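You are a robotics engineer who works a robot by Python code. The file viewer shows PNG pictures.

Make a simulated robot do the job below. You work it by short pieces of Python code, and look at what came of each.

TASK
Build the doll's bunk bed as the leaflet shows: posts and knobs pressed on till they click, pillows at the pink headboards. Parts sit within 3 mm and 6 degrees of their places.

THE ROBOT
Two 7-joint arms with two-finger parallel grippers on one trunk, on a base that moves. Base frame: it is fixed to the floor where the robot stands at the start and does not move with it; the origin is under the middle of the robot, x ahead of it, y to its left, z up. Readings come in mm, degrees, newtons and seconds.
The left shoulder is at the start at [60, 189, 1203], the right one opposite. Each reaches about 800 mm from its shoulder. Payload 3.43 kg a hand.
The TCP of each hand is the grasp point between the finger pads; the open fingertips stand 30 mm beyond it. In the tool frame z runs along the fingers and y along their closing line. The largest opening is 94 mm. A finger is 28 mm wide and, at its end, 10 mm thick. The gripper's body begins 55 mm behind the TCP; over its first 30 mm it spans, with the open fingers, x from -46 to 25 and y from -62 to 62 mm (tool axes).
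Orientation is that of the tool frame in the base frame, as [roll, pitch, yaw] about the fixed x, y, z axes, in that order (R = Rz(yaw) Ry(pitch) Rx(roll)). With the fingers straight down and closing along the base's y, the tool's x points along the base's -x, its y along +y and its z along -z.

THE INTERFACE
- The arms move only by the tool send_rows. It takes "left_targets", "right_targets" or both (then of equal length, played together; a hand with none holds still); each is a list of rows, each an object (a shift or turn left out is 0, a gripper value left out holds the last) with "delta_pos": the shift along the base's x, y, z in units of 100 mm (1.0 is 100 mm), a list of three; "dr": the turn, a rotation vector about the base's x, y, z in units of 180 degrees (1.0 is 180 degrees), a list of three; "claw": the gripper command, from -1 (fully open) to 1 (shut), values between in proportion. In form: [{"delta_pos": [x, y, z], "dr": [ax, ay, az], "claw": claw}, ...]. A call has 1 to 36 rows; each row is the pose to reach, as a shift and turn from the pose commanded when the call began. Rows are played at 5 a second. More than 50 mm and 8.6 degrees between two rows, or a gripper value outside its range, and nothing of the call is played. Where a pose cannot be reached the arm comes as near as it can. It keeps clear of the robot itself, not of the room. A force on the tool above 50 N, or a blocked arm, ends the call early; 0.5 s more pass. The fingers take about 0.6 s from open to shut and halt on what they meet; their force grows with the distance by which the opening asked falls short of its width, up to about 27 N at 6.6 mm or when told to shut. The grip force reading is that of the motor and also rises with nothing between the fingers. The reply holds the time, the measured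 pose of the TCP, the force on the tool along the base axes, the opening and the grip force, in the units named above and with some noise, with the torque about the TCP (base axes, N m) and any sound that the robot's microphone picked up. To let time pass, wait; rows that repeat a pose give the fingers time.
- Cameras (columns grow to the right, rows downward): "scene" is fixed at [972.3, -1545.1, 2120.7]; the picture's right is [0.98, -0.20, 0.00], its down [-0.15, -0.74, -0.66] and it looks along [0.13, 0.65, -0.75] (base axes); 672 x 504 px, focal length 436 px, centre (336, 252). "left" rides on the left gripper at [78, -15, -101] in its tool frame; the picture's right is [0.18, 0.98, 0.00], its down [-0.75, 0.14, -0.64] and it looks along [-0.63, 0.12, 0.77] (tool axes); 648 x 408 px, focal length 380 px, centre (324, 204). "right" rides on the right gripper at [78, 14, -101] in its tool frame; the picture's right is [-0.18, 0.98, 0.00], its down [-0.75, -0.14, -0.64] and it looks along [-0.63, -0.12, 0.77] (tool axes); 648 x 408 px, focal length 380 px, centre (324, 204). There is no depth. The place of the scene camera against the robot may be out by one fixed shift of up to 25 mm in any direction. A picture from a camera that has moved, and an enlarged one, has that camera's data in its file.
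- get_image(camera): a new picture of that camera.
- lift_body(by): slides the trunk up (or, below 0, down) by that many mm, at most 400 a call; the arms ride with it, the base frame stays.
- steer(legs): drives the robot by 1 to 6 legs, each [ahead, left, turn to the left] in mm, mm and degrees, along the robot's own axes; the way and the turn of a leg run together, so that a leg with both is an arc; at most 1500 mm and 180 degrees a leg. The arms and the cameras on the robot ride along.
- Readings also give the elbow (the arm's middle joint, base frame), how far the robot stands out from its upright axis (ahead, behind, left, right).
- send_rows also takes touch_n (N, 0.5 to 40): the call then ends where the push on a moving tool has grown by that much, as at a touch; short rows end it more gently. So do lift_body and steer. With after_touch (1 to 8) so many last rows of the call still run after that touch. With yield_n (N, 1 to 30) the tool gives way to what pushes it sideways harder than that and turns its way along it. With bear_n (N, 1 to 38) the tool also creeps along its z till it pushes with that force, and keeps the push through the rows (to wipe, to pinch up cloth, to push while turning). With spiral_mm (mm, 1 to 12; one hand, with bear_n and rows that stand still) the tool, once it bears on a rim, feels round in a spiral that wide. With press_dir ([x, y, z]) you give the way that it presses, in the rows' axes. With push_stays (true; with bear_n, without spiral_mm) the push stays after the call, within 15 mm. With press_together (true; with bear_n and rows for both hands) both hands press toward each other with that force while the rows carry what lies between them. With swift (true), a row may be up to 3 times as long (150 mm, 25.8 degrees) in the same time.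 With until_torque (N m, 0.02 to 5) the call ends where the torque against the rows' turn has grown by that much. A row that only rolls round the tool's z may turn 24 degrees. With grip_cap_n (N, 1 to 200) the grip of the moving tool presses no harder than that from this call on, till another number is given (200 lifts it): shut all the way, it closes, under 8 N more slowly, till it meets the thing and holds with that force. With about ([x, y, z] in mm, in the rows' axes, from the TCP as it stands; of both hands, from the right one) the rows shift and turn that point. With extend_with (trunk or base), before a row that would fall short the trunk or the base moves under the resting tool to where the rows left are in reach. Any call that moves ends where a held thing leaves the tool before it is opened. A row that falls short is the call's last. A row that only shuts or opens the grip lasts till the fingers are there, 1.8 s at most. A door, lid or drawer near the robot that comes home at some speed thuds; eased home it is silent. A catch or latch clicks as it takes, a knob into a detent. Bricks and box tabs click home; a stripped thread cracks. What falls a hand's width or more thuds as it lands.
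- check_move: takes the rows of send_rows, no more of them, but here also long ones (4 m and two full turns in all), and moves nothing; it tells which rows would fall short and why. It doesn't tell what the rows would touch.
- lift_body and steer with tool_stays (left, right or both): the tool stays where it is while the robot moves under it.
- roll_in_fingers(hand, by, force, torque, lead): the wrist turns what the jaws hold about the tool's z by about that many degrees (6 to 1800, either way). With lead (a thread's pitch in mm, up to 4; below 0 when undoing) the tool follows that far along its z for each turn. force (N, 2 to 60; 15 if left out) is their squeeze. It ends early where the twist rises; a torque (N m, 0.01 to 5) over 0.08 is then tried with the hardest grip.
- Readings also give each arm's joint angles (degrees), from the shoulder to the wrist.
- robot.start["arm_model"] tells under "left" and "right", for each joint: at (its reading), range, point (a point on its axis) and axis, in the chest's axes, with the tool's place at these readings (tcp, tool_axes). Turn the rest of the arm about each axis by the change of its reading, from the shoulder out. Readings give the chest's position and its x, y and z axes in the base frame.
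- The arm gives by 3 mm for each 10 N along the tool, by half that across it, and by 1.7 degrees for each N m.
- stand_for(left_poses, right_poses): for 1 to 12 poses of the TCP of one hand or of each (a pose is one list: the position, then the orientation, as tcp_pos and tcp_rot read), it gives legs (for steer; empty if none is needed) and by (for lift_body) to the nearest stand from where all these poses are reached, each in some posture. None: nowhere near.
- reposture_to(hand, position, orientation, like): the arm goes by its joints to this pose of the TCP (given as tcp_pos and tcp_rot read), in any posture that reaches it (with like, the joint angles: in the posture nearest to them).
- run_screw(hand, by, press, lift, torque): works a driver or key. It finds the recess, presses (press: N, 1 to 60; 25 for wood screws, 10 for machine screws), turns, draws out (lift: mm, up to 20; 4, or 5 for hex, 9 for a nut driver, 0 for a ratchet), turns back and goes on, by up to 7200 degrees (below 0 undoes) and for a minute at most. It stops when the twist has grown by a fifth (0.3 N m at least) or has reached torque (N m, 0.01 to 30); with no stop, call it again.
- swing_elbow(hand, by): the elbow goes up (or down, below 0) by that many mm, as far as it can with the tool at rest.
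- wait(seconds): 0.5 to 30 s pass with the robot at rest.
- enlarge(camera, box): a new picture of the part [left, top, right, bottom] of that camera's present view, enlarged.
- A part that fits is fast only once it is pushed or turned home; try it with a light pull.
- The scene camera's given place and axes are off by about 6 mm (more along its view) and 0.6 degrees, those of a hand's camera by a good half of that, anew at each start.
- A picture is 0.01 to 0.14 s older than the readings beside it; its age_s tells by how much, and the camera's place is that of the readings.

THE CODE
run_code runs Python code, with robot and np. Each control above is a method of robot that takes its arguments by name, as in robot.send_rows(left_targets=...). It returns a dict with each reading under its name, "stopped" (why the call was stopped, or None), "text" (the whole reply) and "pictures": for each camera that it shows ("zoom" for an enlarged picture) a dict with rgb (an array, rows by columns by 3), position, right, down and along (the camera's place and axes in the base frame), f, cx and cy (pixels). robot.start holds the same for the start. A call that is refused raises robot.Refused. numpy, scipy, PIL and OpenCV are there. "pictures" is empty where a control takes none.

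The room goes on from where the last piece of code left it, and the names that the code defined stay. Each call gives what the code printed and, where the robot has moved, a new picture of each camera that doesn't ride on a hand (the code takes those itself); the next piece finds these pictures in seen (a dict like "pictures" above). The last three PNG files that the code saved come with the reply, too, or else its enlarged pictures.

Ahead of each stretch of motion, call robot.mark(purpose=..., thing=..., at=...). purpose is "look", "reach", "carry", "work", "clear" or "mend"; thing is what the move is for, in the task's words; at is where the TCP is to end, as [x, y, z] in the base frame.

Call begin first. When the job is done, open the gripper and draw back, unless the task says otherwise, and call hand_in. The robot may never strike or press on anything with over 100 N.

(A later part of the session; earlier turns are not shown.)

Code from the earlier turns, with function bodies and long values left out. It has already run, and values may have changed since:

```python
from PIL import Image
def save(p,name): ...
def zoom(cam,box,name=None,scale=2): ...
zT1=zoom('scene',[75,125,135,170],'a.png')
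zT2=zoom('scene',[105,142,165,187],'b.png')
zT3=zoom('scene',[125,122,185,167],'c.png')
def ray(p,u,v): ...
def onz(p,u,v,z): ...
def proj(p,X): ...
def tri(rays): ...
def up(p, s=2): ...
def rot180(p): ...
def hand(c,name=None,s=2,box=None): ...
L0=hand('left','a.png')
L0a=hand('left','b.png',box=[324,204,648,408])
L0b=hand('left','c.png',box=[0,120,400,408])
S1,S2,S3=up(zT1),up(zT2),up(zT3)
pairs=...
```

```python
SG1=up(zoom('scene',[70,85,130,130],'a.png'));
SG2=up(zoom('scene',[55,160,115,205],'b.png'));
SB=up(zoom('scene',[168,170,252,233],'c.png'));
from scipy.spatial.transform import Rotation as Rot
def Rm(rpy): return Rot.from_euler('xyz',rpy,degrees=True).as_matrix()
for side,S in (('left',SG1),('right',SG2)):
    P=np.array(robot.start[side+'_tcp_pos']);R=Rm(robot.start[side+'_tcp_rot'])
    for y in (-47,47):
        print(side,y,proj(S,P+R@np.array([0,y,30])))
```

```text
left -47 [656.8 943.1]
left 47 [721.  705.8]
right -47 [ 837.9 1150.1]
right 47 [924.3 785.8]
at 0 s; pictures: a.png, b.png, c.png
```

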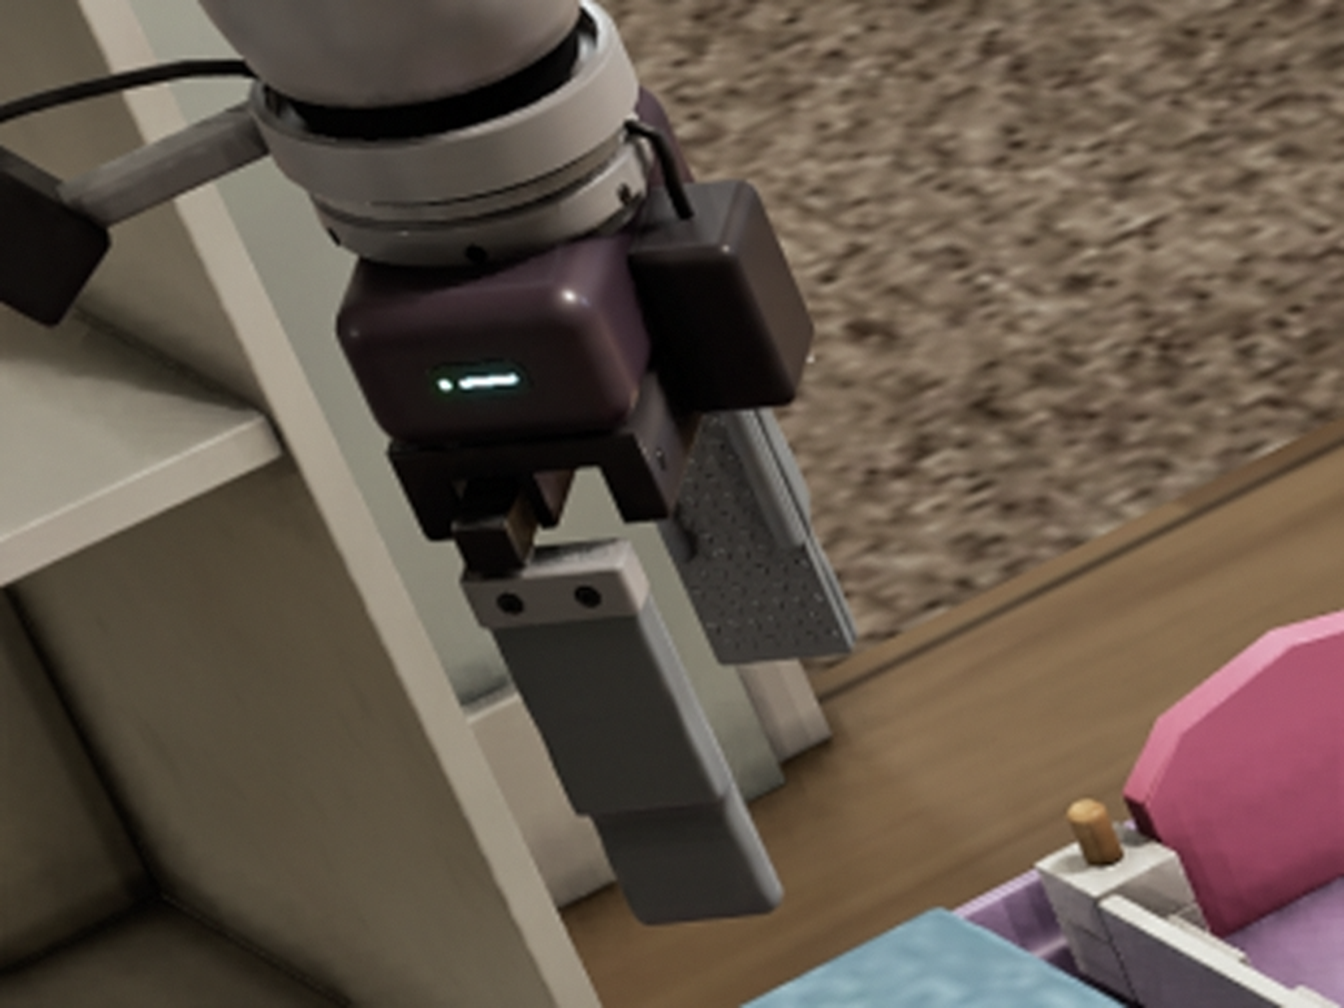

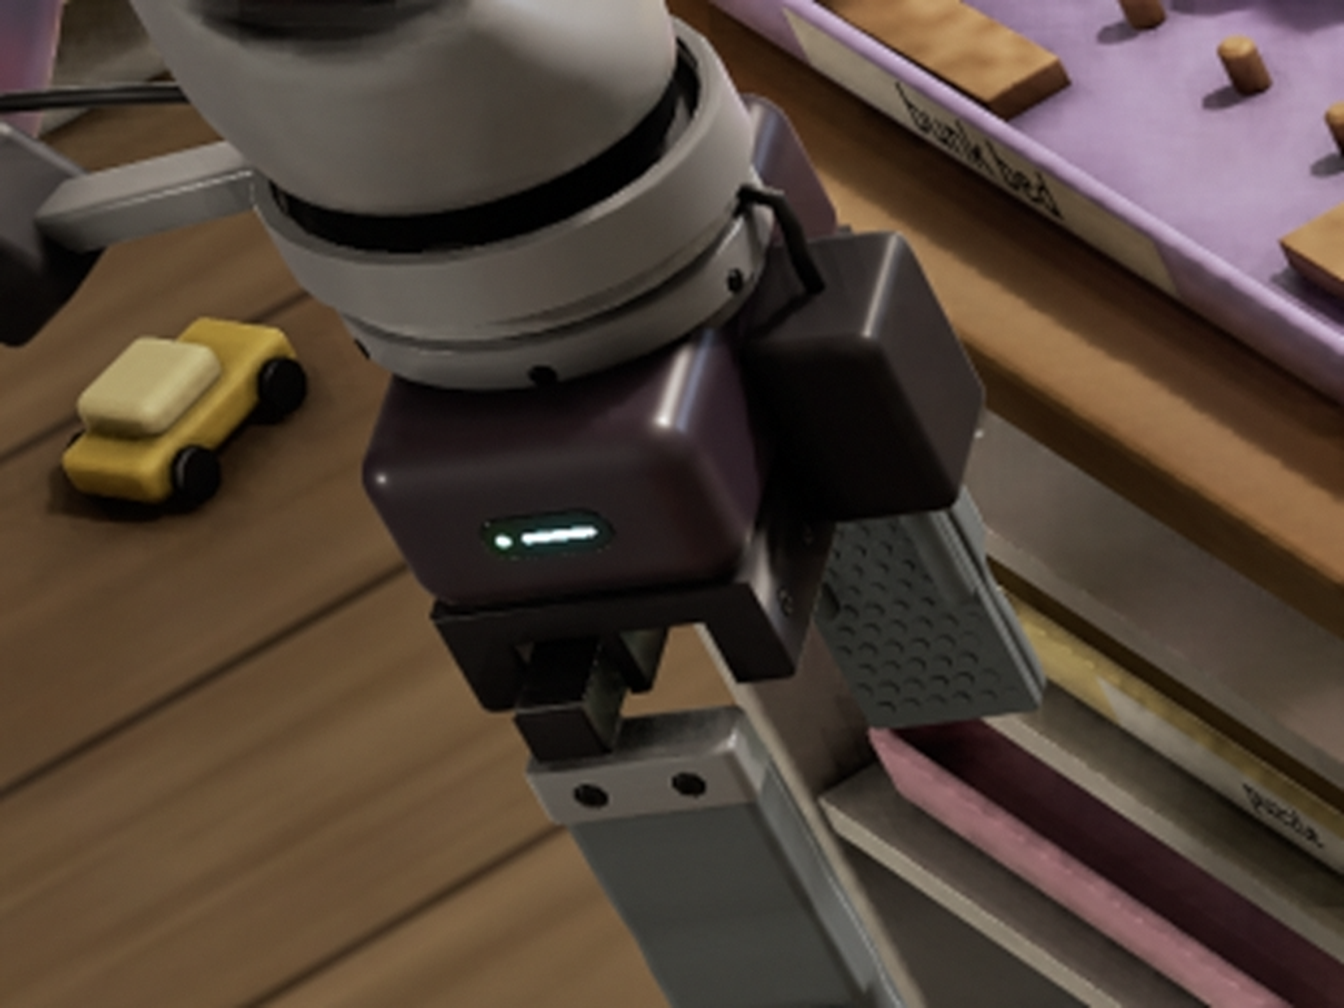

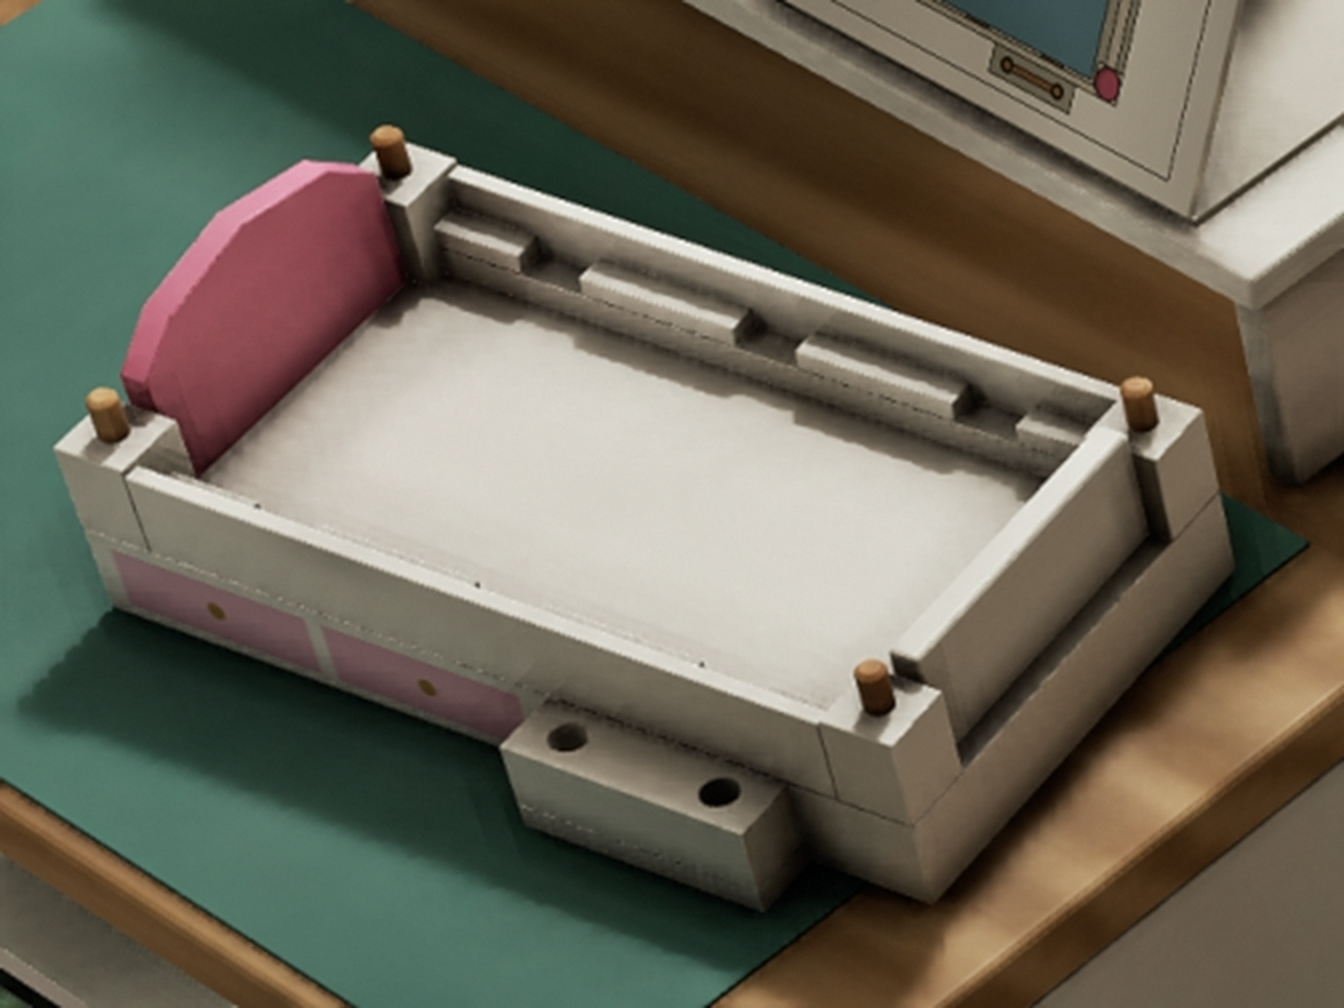

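```python
from scipy.optimize import least_squares
CAM0={'left':None,'right':None}
def tagcam(p,cam):
    p['cam']=cam; return p
for p in (S1,S2,S3,SG1,SG2,SB): p['cam']='scene'
for p in (L0,L0a,L0b): p['cam']='left'
# corrections: shift (in the camera's own axes) and small rotation (deg, camera axes)
CORR={'scene':np.zeros(6),'left':np.zeros(6),'right':np.zeros(6)}
def cor(p,C=None):
    C=CORR if C is None else C
    c=C[p['cam']]
    A=np.array([p['right'],p['down'],p['along']],float).T
    U,_,Vt=np.linalg.svd(A);A=U@Vt
    sg=-1 if p['cam']!='scene' and p.get('rot',True) else 1
    q=dict(p); q['position']=np.array(p['position'])+A@c[:3]
    B=A@Rot.from_rotvec(np.radians(c[3:])).as_matrix()
    q['right'],q['down'],q['along']=B.T
    return q
OBS=[]; KNOWN={}
def ob(name,p,uv,s=None):
    if s is None: s=1.5
    OBS.append((name,p,np.array(uv,float),s))
for k,(a,ua,b,ub) in pairs.items():
    ob(k,a,ua,3);ob(k,b,ub,3)
for side,S,u1,u2 in (('left',SG1,(720,663),(851,654)),('right',SG2,(871,728),(1040,712))):
    P=np.array(robot.start[side+'_tcp_pos']);R=Rm(robot.start[side+'_tcp_rot'])
    KNOWN[side+'tip']=(P+R@np.array([0,47,30]),0.7); ob(side+'tip',S,(np.array(u1)+u2)/2,3)
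PTS={}
def ba(verbose=True,extra=None):
    names=sorted({o[0] for o in OBS})
    names=[n for n in names if n in KNOWN or sum(o[0]==n for o in OBS)>1]
    idx={n:i for i,n in enumerate(names)}
    X0=[KNOWN[n][0] if n in KNOWN else tri([ray(cor(o[1]),*o[2]) for o in OBS if o[0]==n])[0] for n in names]
    obs=[o for o in OBS if o[0] in idx]
    pics={id(o[1]):o[1] for o in obs}
    def f(x):
        C={'scene':x[:6],'left':x[6:12],'right':x[12:18]};X=x[18:].reshape(-1,3)
        cp={k:cor(p,C) for k,p in pics.items()}
        r=[(proj(cp[id(p)],X[idx[n]])-uv)/s for n,p,uv,s in obs]
        r+=[(X[idx[n]]-KNOWN[n][0])/KNOWN[n][1] for n in names if n in KNOWN]
        r+=[x[:3]/14,x[3:6]/0.4,x[6:9]/2,x[9:12]/0.25,x[12:15]/2,x[15:18]/0.25]
        if extra: r+=extra({n:X[i] for n,i in idx.items()})
        return np.concatenate([np.atleast_1d(a) for a in r])
    x0=np.concatenate([CORR['scene'],CORR['left'],CORR['right'],np.ravel(X0)])
    s=least_squares(f,x0,loss='soft_l1',f_scale=2)
    x=s.x;CORR.update({'scene':x[:6],'left':x[6:12],'right':x[12:18]})
    X=x[18:].reshape(-1,3)
    PTS.update({n:X[i] for n,i in idx.items()})
    if verbose:
        for k,v in CORR.items(): print(k,np.round(v,2).tolist())
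        for n in names: print(n,PTS[n],[np.round(proj(cor(o[1]),PTS[n])-o[2],0).tolist() for o in obs if o[0]==n])
ba()
```

```text
scene [7.6, 6.99, 2.97, 0.15, -0.32, -0.55]
left [-0.24, 0.72, -2.98, -0.03, 0.03, 0.21]
right [0.0, -0.0, 0.0, -0.0, 0.0, 0.0]
dowel [266.8 357.1 773.7] [[1.0, -1.0], [0.0, 1.0]]
knobA [374.7 503.5 771.7] [[0.0, -0.0], [0.0, 0.0]]
knobB [313.8 471.9 771.9] [[1.0, -1.0], [1.0, 1.0]]
knobC [336.1 317.  771.7] [[1.0, -1.0], [0.0, 1.0]]
lefttip [238.9 547.  959.2] [[-1.0, -1.0]]
matt [251.6 448.6 805.2] [[-2.0, 1.0], [-0.0, -1.0]]
pegFF [488.5 635.  805.6] [[-0.0, 1.0], [-1.0, -2.0]]
pegNF [395.  550.7 805.4] [[0.0, -1.0], [0.0, 1.0]]
righttip [317.6 -96.1 992.2] [[0.0, 1.0]]
slatF1 [335.4 258.7 770.4] [[1.0, -1.0], [0.0, 1.0]]
slatF2 [321.7 246.2 771.2] [[-1.0, 1.0], [-0.0, -1.0]]
slatc1 [420.5 540.8 770.6] [[-0.0, 1.0], [-0.0, -1.0]]
slatc2 [432.8 527.2 769.8] [[-1.0, 1.0], [-1.0, -2.0]]
at 0 s; pictures: none, as the robot has not moved
```

```python
def Z(p,u,v,z): return onz(cor(p),u,v,z)
def vert(p,top,bot,zb):
    B=Z(p,*bot,zb); o,d=ray(cor(p),*top)
    X,_=tri([(o,d),(B,np.array([0,0,1.]))]); return B,X[2]-zb
print('slat near frame',[Z(S3,*u,770.5) for u in [(677,485),(728,515),(1190,254),(1138,225)]])
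print('slat thick',vert(S3,(728,515),(735,538),763))
print('slat front',[Z(S2,*u,770.5) for u in [(161,642),(233,600),(612,836),(540,876)]])
print('slat by posts',[Z(S1,*u,770.5) for u in [(180,668),(248,631),(611,841),(541,878)]])
print('slat by matt',[Z(S1,*u,770.5) for u in [(700,657),(773,621)]])
print('slat right1',[Z(S2,*u,770.5) for u in [(772,770),(1280,462)]], 'right2',Z(S3,908,872,770.5))
print('post',vert(S1,(430,415),(583,722),763),vert(S1,(407,367),(583,722),763))
for u in [(229,517),(338,582),(457,653),(583,722)]: print('post base',Z(S1,*u,763))
print('matt',[Z(S1,*u,805) for u in [(347,260),(828,12),(938,605)]],Z(S3,300,400,805))
print('frame h',vert(S3,(527,433),(565,537),763))
print('ladder',[Z(S3,*u,z) for u,z in [((685,767),767),((815,820),774)]])
# the bed
print('bed h',vert(SB,(892,745),(934,903),758), vert(SB,(917,826),(934,903),758))
for u in [(103,400),(387,135),(1137,388),(871,671)]: print('peg',Z(SB,*u,758+56+12))
```

```text
slat near frame [array([420.6, 541.1, 770.5]), array([433.2, 526.5, 770.5]), array([534.7, 616.4, 770.5]), array([521.8, 631.4, 770.5])]
slat thick (array([432.5, 528.3, 763. ]), np.float64(6.304526708369508))
slat front [array([230.6, 346.4, 770.5]), array([244.1, 358.8, 770.5]), array([335.2, 258.4, 770.5]), array([321.6, 247.3, 770.5])]
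slat by posts [array([ 66.2, 509.8, 770.5]), array([ 78.8, 521.7, 770.5]), array([172.7, 423.8, 770.5]), array([159.5, 412.6, 770.5])]
slat by matt [array([181.9, 491.8, 770.5]), array([196.2, 503. , 770.5])]
slat right1 [array([366.7, 275.1, 770.5]), array([467.3, 366.4, 770.5])] right2 [483.1 377.6 770.5]
post (array([155. , 482.4, 763. ]), np.float64(82.7965928990742)) (array([155. , 482.4, 763. ]), np.float64(95.26167623260176))
post base [ 61.4 580.9 763. ]
post base [ 90.8 549.3 763. ]
post base [122.4 515.3 763. ]
post base [155.  482.4 763. ]
matt [array([ 98.5, 616.1, 805. ]), array([193.7, 703.5, 805. ]), array([251.7, 449.6, 805. ])] [346.8 538.6 805. ]
frame h (array([393.3, 536.2, 763. ]), np.float64(28.59546357773843))
ladder [array([429.4, 432.6, 767. ]), array([462.6, 396.3, 774. ])]
bed h (array([ 768.9, -138. ,  758. ]), np.float64(59.81491748599706)) (array([ 768.9, -138. ,  758. ]), np.float64(29.21753426219891))
peg [557.9  34.6 826. ]
peg [632.9 138.  826. ]
peg [840.7 -14.7 826. ]
peg [ 765.3 -117.   826. ]
at 0 s; pictures: none, as the robot has not moved
```

```python
def avgzoom(cam,box,n=6,gamma=0.5,name=None,s=2):
    ims=[robot.enlarge(camera=cam,box=box)['pictures']['zoom'] for _ in range(n)]
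    p=dict(ims[0]); a=np.mean([i['rgb'].astype(float) for i in ims],0)
    p['rgb']=(255*(a/255)**gamma).astype(np.uint8); p=up(p,s); p['cam']=cam
    if name: save(p,name)
    return p
M1=avgzoom('scene',[88,132,124,159],name='a.png')
M2=avgzoom('scene',[110,135,146,162],name='b.png')
M3=avgzoom('scene',[112,105,172,150],name='c.png',gamma=0.7)
```

```text
at 0 s; pictures: a.png, b.png, c.png
```

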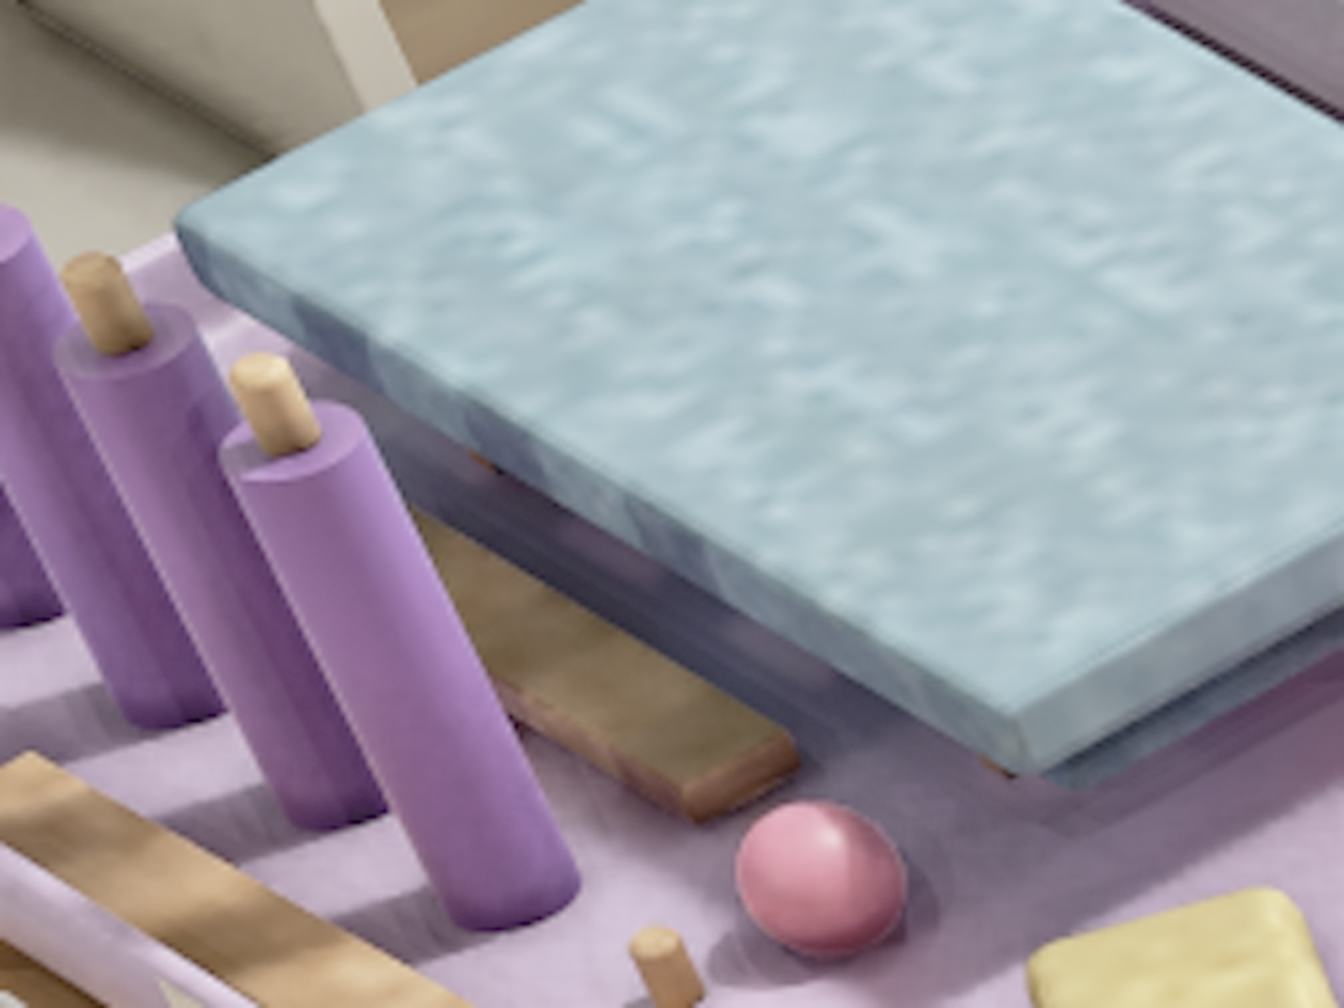

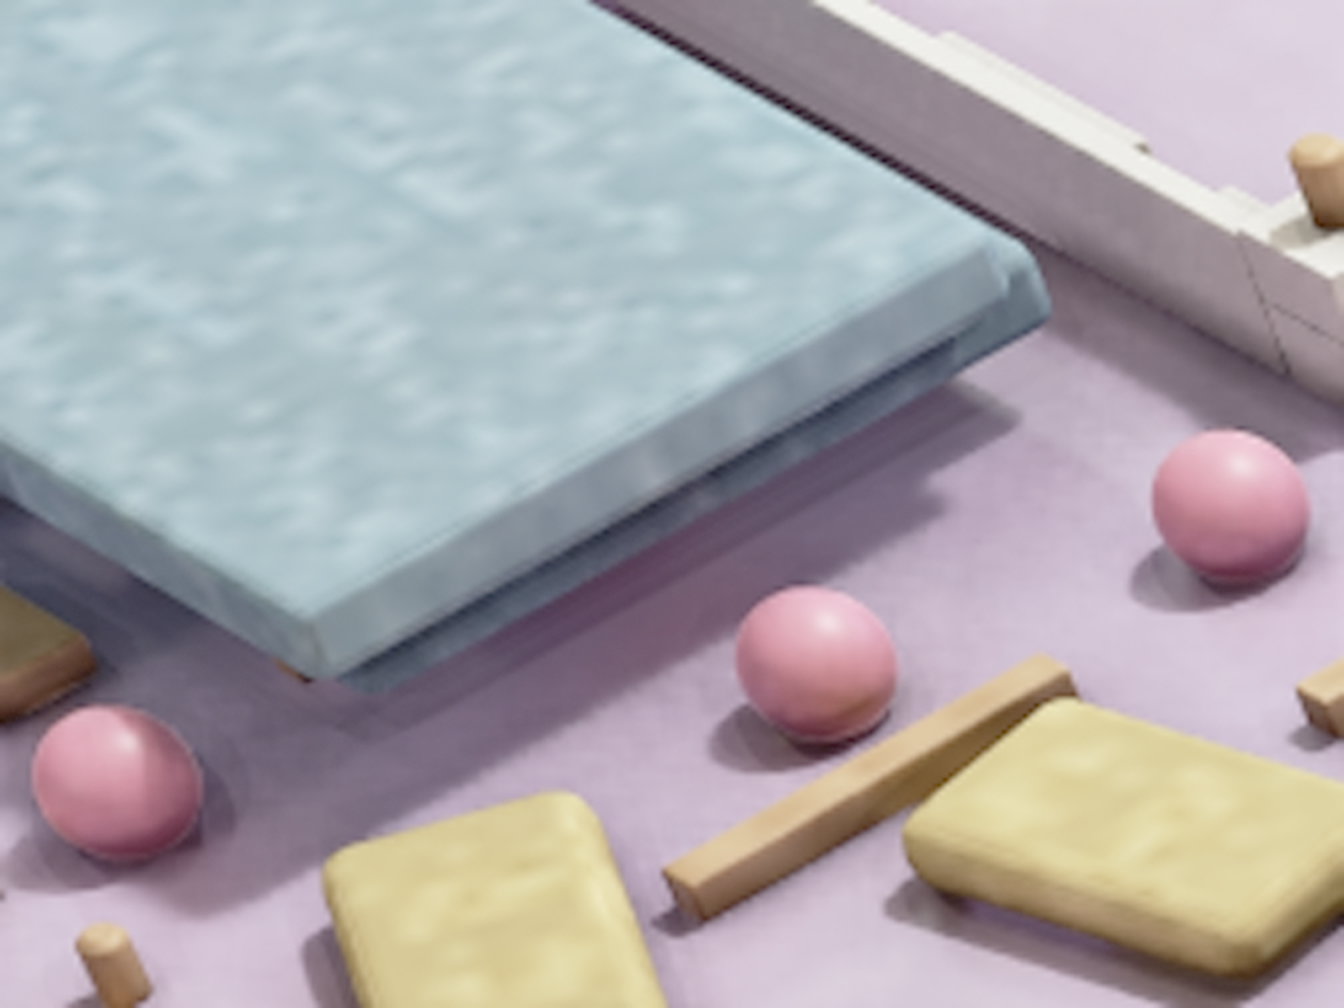

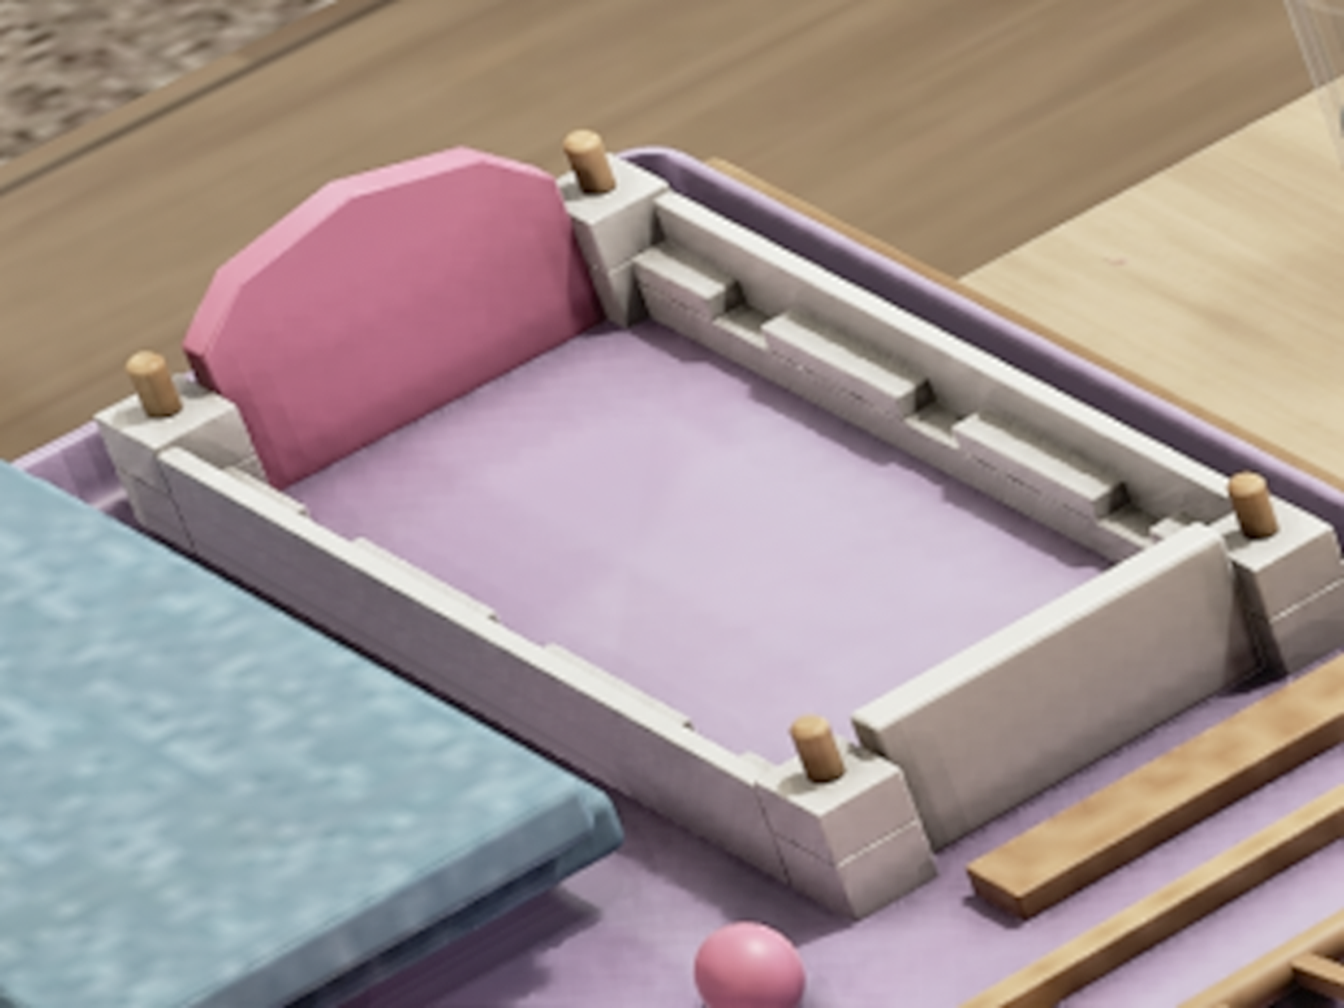

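```python
def T(*obs): 
    return tri([ray(cor(p),*uv) for p,uv in obs])
La=avgzoom('left',[230,0,370,90],name=None); 
def handz(c,box,name=None,n=3,gamma=0.8):
    l,t,r,b=box
    ims=[robot.enlarge(camera=c,box=[648-r,408-b,648-l,408-t])['pictures']['zoom'] for _ in range(n)]
    p=dict(ims[0]); a=np.mean([i['rgb'].astype(float) for i in ims],0)
    p['rgb']=(255*(a/255)**gamma).astype(np.uint8); p=up(rot180(p)); p['cam']=c
    if name: save(p,name)
    return p
La=handz('left',[250,220,390,308],'a.png')
Lb=handz('left',[290,320,430,408],'b.png',gamma=0.6)
Lc=handz('left',[0,310,155,408],'c.png',gamma=0.6)
```

```text
at 0 s; pictures: a.png, b.png, c.png
```

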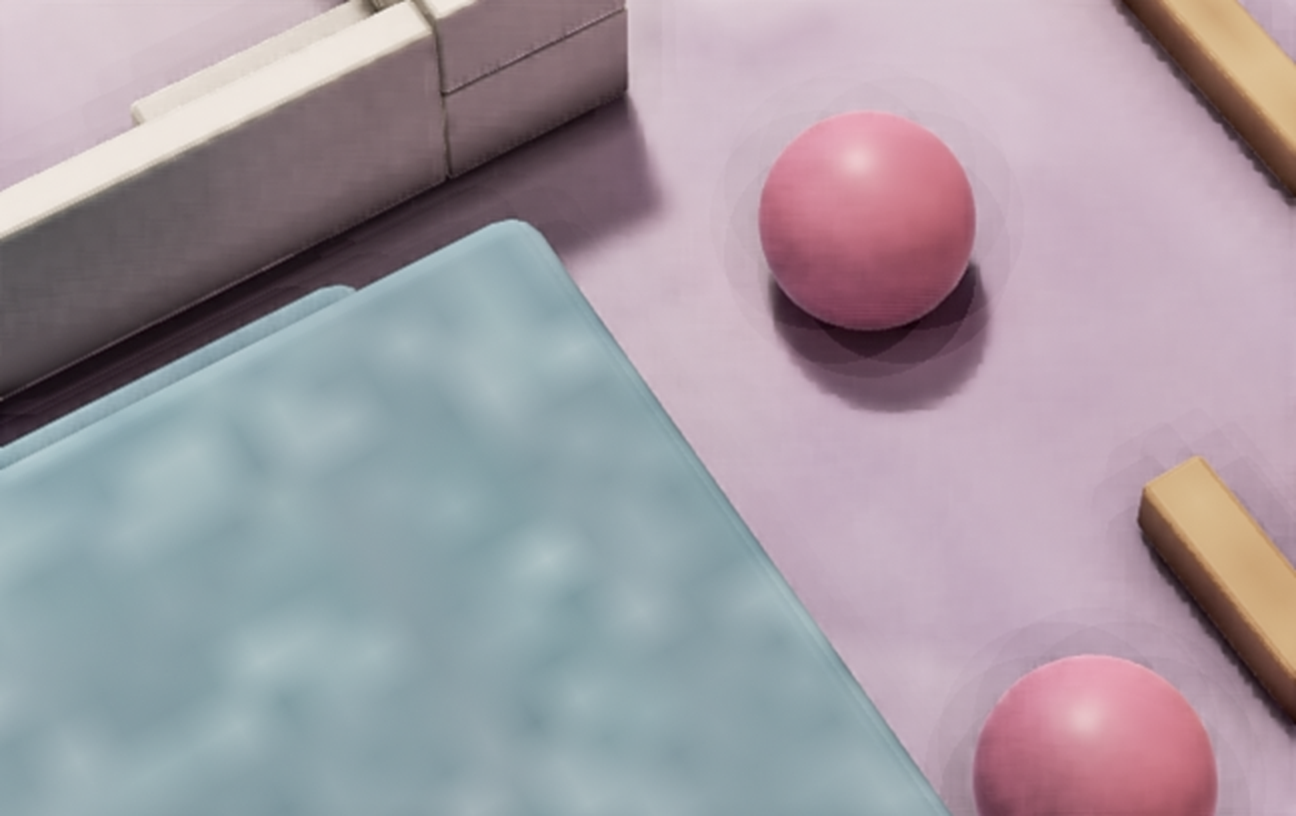

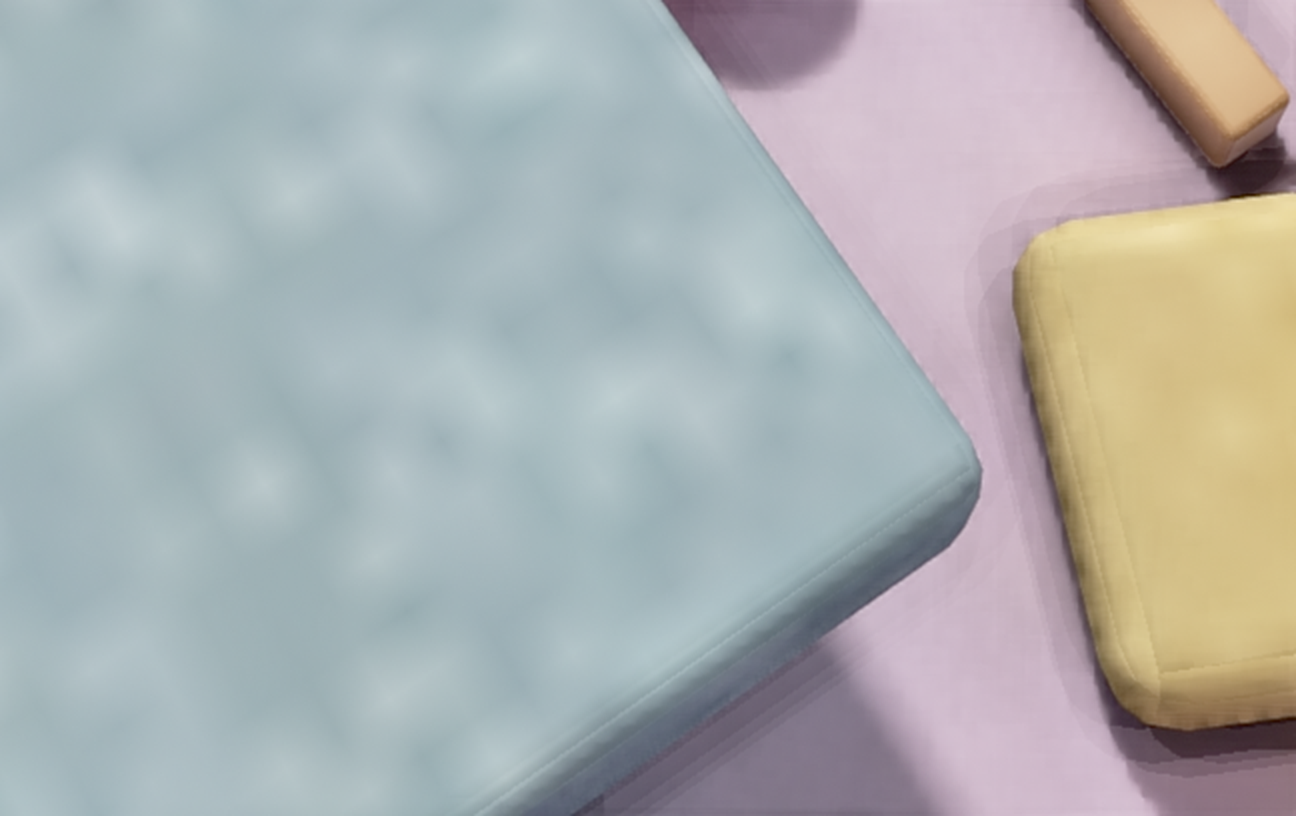

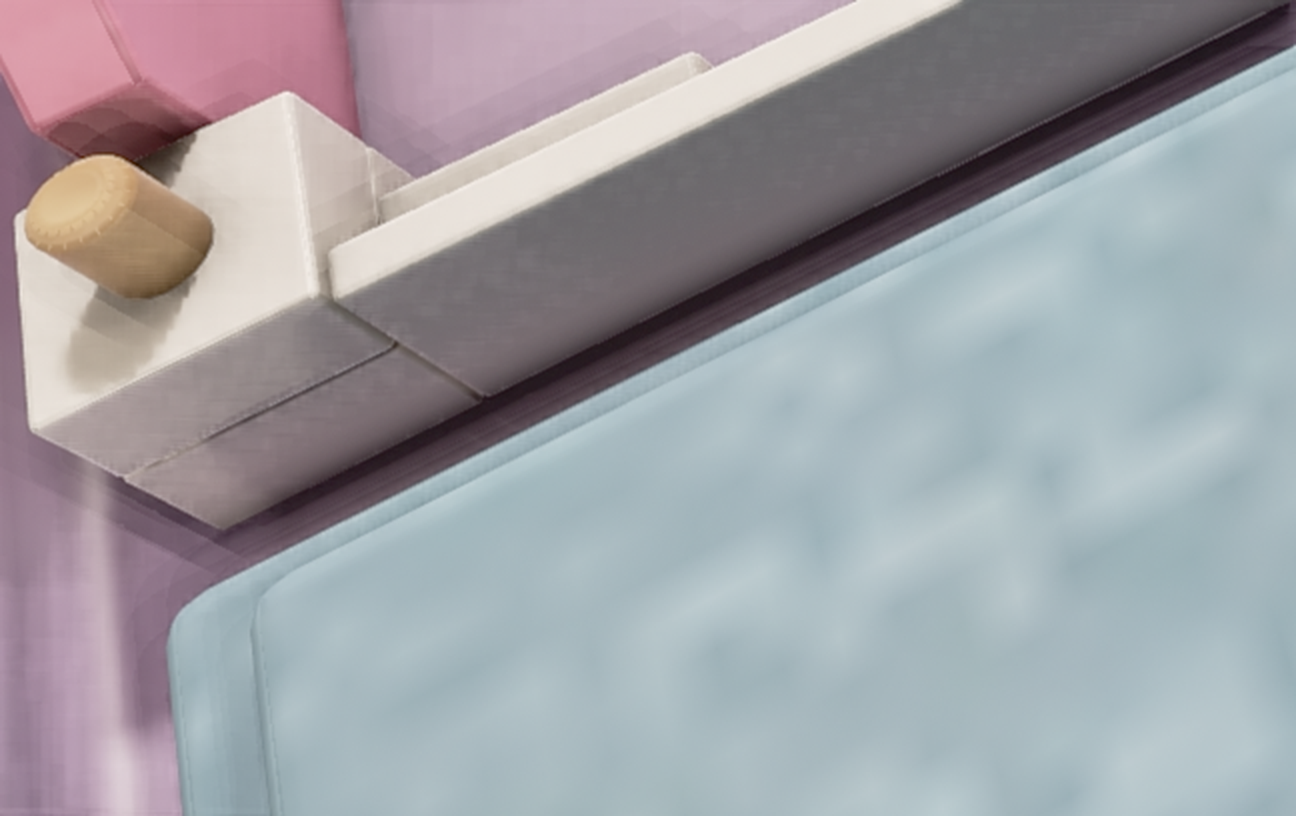

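```python
print('top FR',T((M2,(988,232)),(La,(520,226))))
print('low FR',T((M2,(1022,250)),(La,(338,292))))
print('top NR',T((M2,(315,622)),(Lb,(972,468))))
print('top FL',T((S1,(828,16)),(Lc,(265,600))))
print('frame NH corner',T((M3,(96,416)),(Lc,(32,430))), T((M3,(146,362)),(Lc,(78,200))))
print('frame NF bottom',T((M3,(782,880)),(La,(450,178))), T((M3,(857,918)),(La,(628,92))))
print('low corners by z=781',Z(M2,375,692,781),Z(M2,1050,318,781))
print('rib ends',Z(M2,305,680,763),Z(M1,500,473,763))
W=up(robot.get_image(camera='scene')['pictures']['scene'],1);W['cam']='scene'
W2=up(zoom('scene',[0,40,400,340],'a.png'));W2['cam']='scene'
```

```text
top FR (array([345. , 534.9, 806.7]), [0.19, 0.19])
low FR (array([343.6, 553.9, 791.1]), [0.16, 0.16])
top NR (array([251.2, 448.8, 804.3]), [0.29, 0.29])
top FL (array([195.2, 700.4, 806.5]), [0.93, 0.93])
frame NH corner (array([206.5, 742.4, 792.1]), [0.64, 0.64]) (array([223.3, 740.9, 805.9]), [0.63, 0.63])
frame NF bottom (array([376.1, 551. , 765.8]), [0.1, 0.1]) (array([393.5, 534.3, 763.7]), [0.53, 0.53])
low corners by z=781 [250.3 463.5 781. ] [345.1 548.9 781. ]
rib ends [229.  496.2 763. ] [135.4 598.9 763. ]
at 0 s; pictures: a.png
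```

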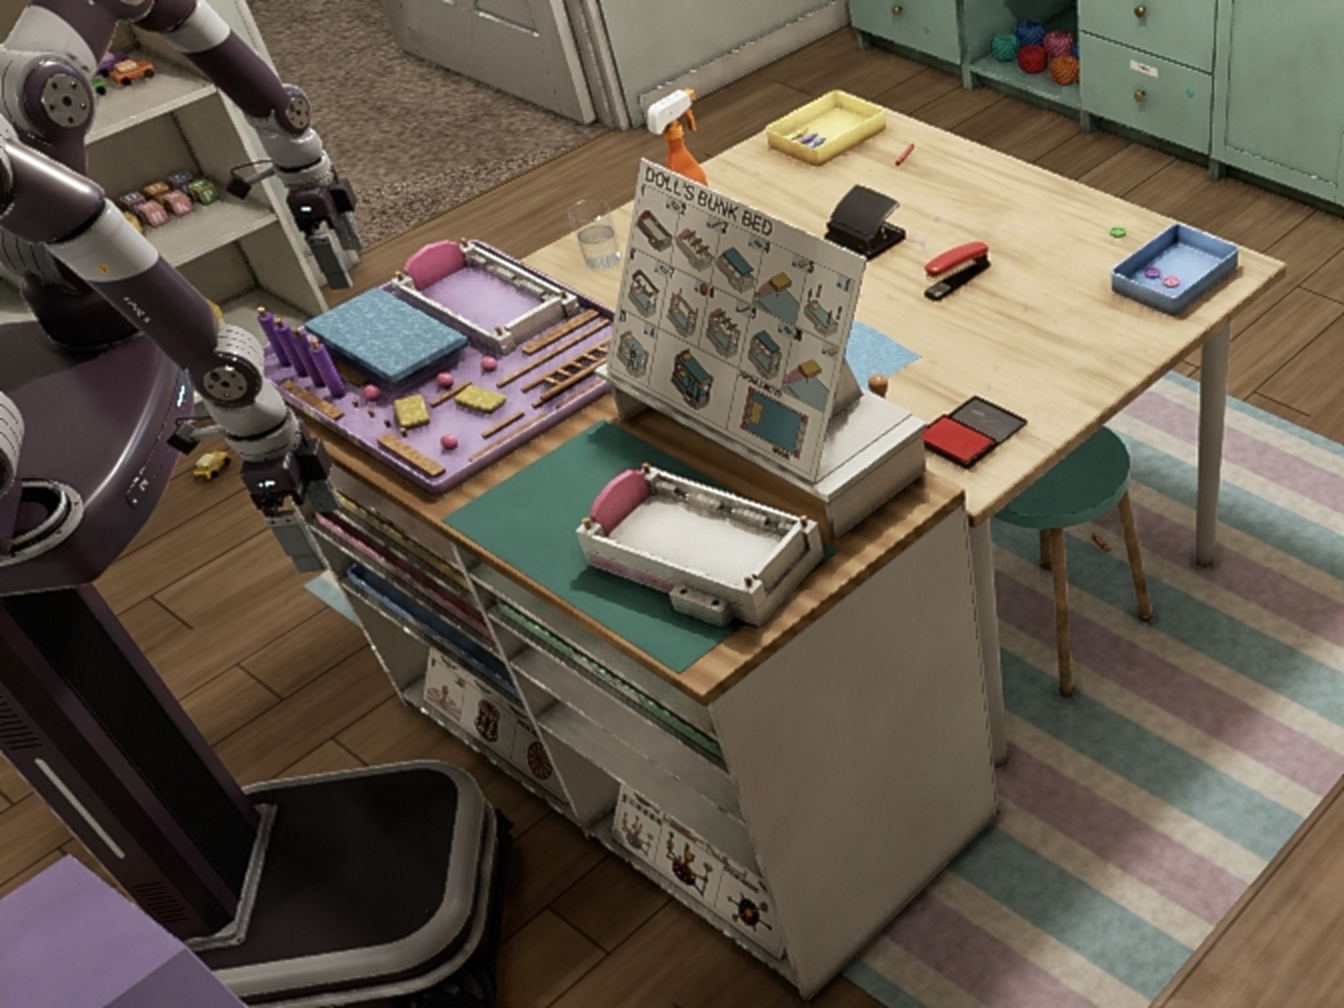

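```python
A=Z(W2,706,695,758);B=Z(W2,965,491,758);C=Z(W2,330,459,758)
print('counter',A,B,C)
d=(C-A)/np.linalg.norm(C-A);print(np.degrees(np.arctan2(d[1],d[0])), np.degrees(np.arctan2(*(B-A)[1::-1])))
print('counter foot',Z(W2,806,998,0),Z(W2,405,706,0),Z(W2,997,826,0))
print('base',[Z(W2,*u,z) for u,z in [((470,770),250),((505,830),80),((470,990),150),((240,788),250)]])
print('stand foot',Z(W2,831,537,758),Z(W2,922,475,758),Z(W2,620,421,758))
print('stand h',vert(W2,(826,497),(831,537),758))
TH=np.radians(42.3)
eu=np.array([np.cos(TH),np.sin(TH),0]);ev=np.array([-np.sin(TH),np.cos(TH),0]);ez=np.array([0,0,1.])
def TF(X): X=np.asarray(X,float); return np.stack([X@eu,X@ev,X[...,2]],-1)
def FT(u,v,z): return u*eu+v*ev+z*ez
for n,X in [('A',A),('B',B),('C',C),('standR',Z(W2,831,537,758)),('standL',Z(W2,620,421,758))]: print(n,TF(X))
for n,X in PTS.items(): print(n,TF(X))
for u in [(103,400),(387,135),(1137,388),(871,671)]: print('peg',TF(Z(SB,*u,758+60+13)))
print('matt',TF([[345,534.9,806.7],[343.6,553.9,791],[251.2,448.8,804],[195.2,700.4,806],[229,496.2,763],[135.4,598.9,763],[250.3,463.5,781]]))
print('posts',TF([[61.4,580.9,763],[155,482.4,763]]))
print('slats',TF([[66.2,509.8,770],[172.7,423.8,770],[181.9,491.8,770],[196.2,503,770],[366.7,275.1,770],[467.3,366.4,770],[483.1,377.6,770]]))
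print('ladder',TF([[429.4,432.6,767],[462.6,396.3,774]]))
print(robot.start['arm_model'])
```

```text
counter [ 698.5 -246.9  758. ] [1062.5   82.2  758. ] [163.1 328.5 758. ]
132.9353074518034 42.12617408125484
counter foot [ 700.2 -232.7    0. ] [-28.9 562.6   0. ] [1055.2   57.9    0. ]
base [array([213.1, 145.9, 250. ]), array([216. , 150.2,  80. ]), array([ 215.7, -214.1,  150. ]), array([-149.1,  177.6,  250. ])]
stand foot [869.1  19.8 758. ] [1005.8  129.3  758. ] [574.4 340.6 758. ]
stand h (array([869.1,  19.8, 758. ]), np.float64(70.7202454158861))
A [ 350.5 -652.8  758. ]
B [ 841.1 -654.3  758. ]
C [341.8 133.2 758. ]
standR [ 656.2 -570.3  758. ]
standL [ 654.1 -134.6  758. ]
dowel [437.6  84.5 773.7]
knobA [616.  120.2 771.7]
knobB [549.7 137.9 771.9]
knobC [461.9   8.3 771.7]
lefttip [544.9 243.8 959.2]
matt [488.  162.5 805.2]
pegFF [788.6 140.9 805.6]
pegNF [662.8 141.4 805.4]
righttip [ 170.3 -284.8  992.2]
slatF1 [422.2 -34.3 770.4]
slatF2 [403.6 -34.4 771.2]
slatc1 [675.  117.  770.6]
slatc2 [675.   98.7 769.8]
peg [ 433.  -355.6  831. ]
peg [ 557.6 -329.6  831. ]
peg [ 608.3 -581.5  831. ]
peg [ 484.2 -606.2  831. ]
matt [[615.2 163.4 806.7]
 [626.9 178.4 791. ]
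 [487.8 162.9 804. ]
 [615.8 386.7 806. ]
 [503.3 212.9 763. ]
 [503.2 351.8 763. ]
 [497.1 174.4 781. ]]
posts [[436.4 388.3 763. ]
 [439.3 252.5 763. ]]
slats [[392.1 332.5 770. ]
 [413.  197.2 770. ]
 [465.5 241.3 770. ]
 [483.6 240.  770. ]
 [456.4 -43.3 770. ]
 [592.2 -43.5 770. ]
 [611.4 -45.8 770. ]]
ladder [[608.7  31.  767. ]
 [608.9 -18.2 774. ]]
{'left': {'at': [60.16, 22.25, 28.76, 102.43, 0.0, 26.56, -60.17], 'range': [[-129.0, 129.0], [-18.0, 155.0], [-26.0, 95.0], [2.0, 147.0], [-164.0, 164.0], [-115.0, 55.0], [-172.0, 172.0]], 'point': [[59.1, 187.6, -99.3], [59.0, 187.5, 0.7], [88.8, 239.5, 147.7], [161.0, 365.4, 220.8], [195.7, 425.9, 159.0], [236.8, 497.5, -5.4], [236.8, 497.5, -75.4]], 'axis': [[-0.0008, -0.0011, 1.0], [-0.8674, 0.4975, -0.0002], [-0.8674, 0.4975, -0.0002], [-0.8674, 0.4975, -0.0002], [-0.2232, -0.3888, 0.8939], [-0.8675, 0.4975, -0.0002], [-0.0008, -0.001, 1.0]], 'slides': [False, False, False, False, False, False, False], 'tcp': [236.9, 497.7, -210.4], 'tool_axes': [[-1.0, 0.0001, -0.0008], [0.0001, 1.0, 0.001], [0.0008, 0.001, -1.0]]}, 'right': {'at': [-9.83, 11.29, 20.84, 129.78, -0.01, 18.08, 9.83], 'range': [[-129.0, 129.0], [-18.0, 155.0], [-26.0, 95.0], [2.0, 147.0], [-164.0, 164.0], [-115.0, 55.0], [-172.0, 172.0]], 'point': [[59.1, -190.0, -99.8], [59.0, -190.1, 0.2], [89.5, -185.0, 156.0], [201.6, -165.7, 272.1], [260.6, -155.4, 200.6], [317.0, -145.5, 25.8], [317.0, -145.4, -44.2]], 'axis': [[0.0008, 0.0011, -1.0], [-0.1707, 0.9853, 0.0009], [-0.1707, 0.9853, 0.0009], [-0.1707, 0.9853, 0.0009], [0.3066, 0.054, -0.9503], [-0.1709, 0.9853, 0.0009], [0.0009, 0.001, -1.0]], 'slides': [False, False, False, False, False, False, False], 'tcp': [317.2, -145.2, -179.2], 'tool_axes': [[-1.0, -0.0001, -0.0009], [-0.0001, 1.0, 0.001],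 [0.0009, 0.001, -1.0]]}}
at 0 s; pictures: none, as the robot has not moved
```

```python
import time
W3=up(zoom('scene',[0,240,200,390],'a.png'));W3['cam']='scene'
W4=up(zoom('scene',[165,75,305,215],'b.png'));W4['cam']='scene'
print(robot.stand_for(left_poses=[[*FT(743,108,795),-180,0,180+42.3]]))
print(robot.stand_for(left_poses=[[*FT(608,-581,900),-180,0,180+42.3],[*FT(413,30,795),-180,0,180+42.3+90]]))
```

```text
{'stopped': None, 'text': 'legs: [[0.0, 75.0, 0.0], [0.0, 0.0, -30.0]]\nby: -200.0', 'legs': [[0.0, 75.0, 0.0], [0.0, 0.0, -30.0]], 'by': -200.0, 'pictures': {}}
{'stopped': None, 'text': 'legs: [[150.0, -75.0, 0.0], [0.0, 0.0, -30.0]]\nby: 0.0', 'legs': [[150.0, -75.0, 0.0], [0.0, 0.0, -30.0]], 'by': 0.0, 'pictures': {}}
at 0 s; pictures: scene, a.png, b.png
```

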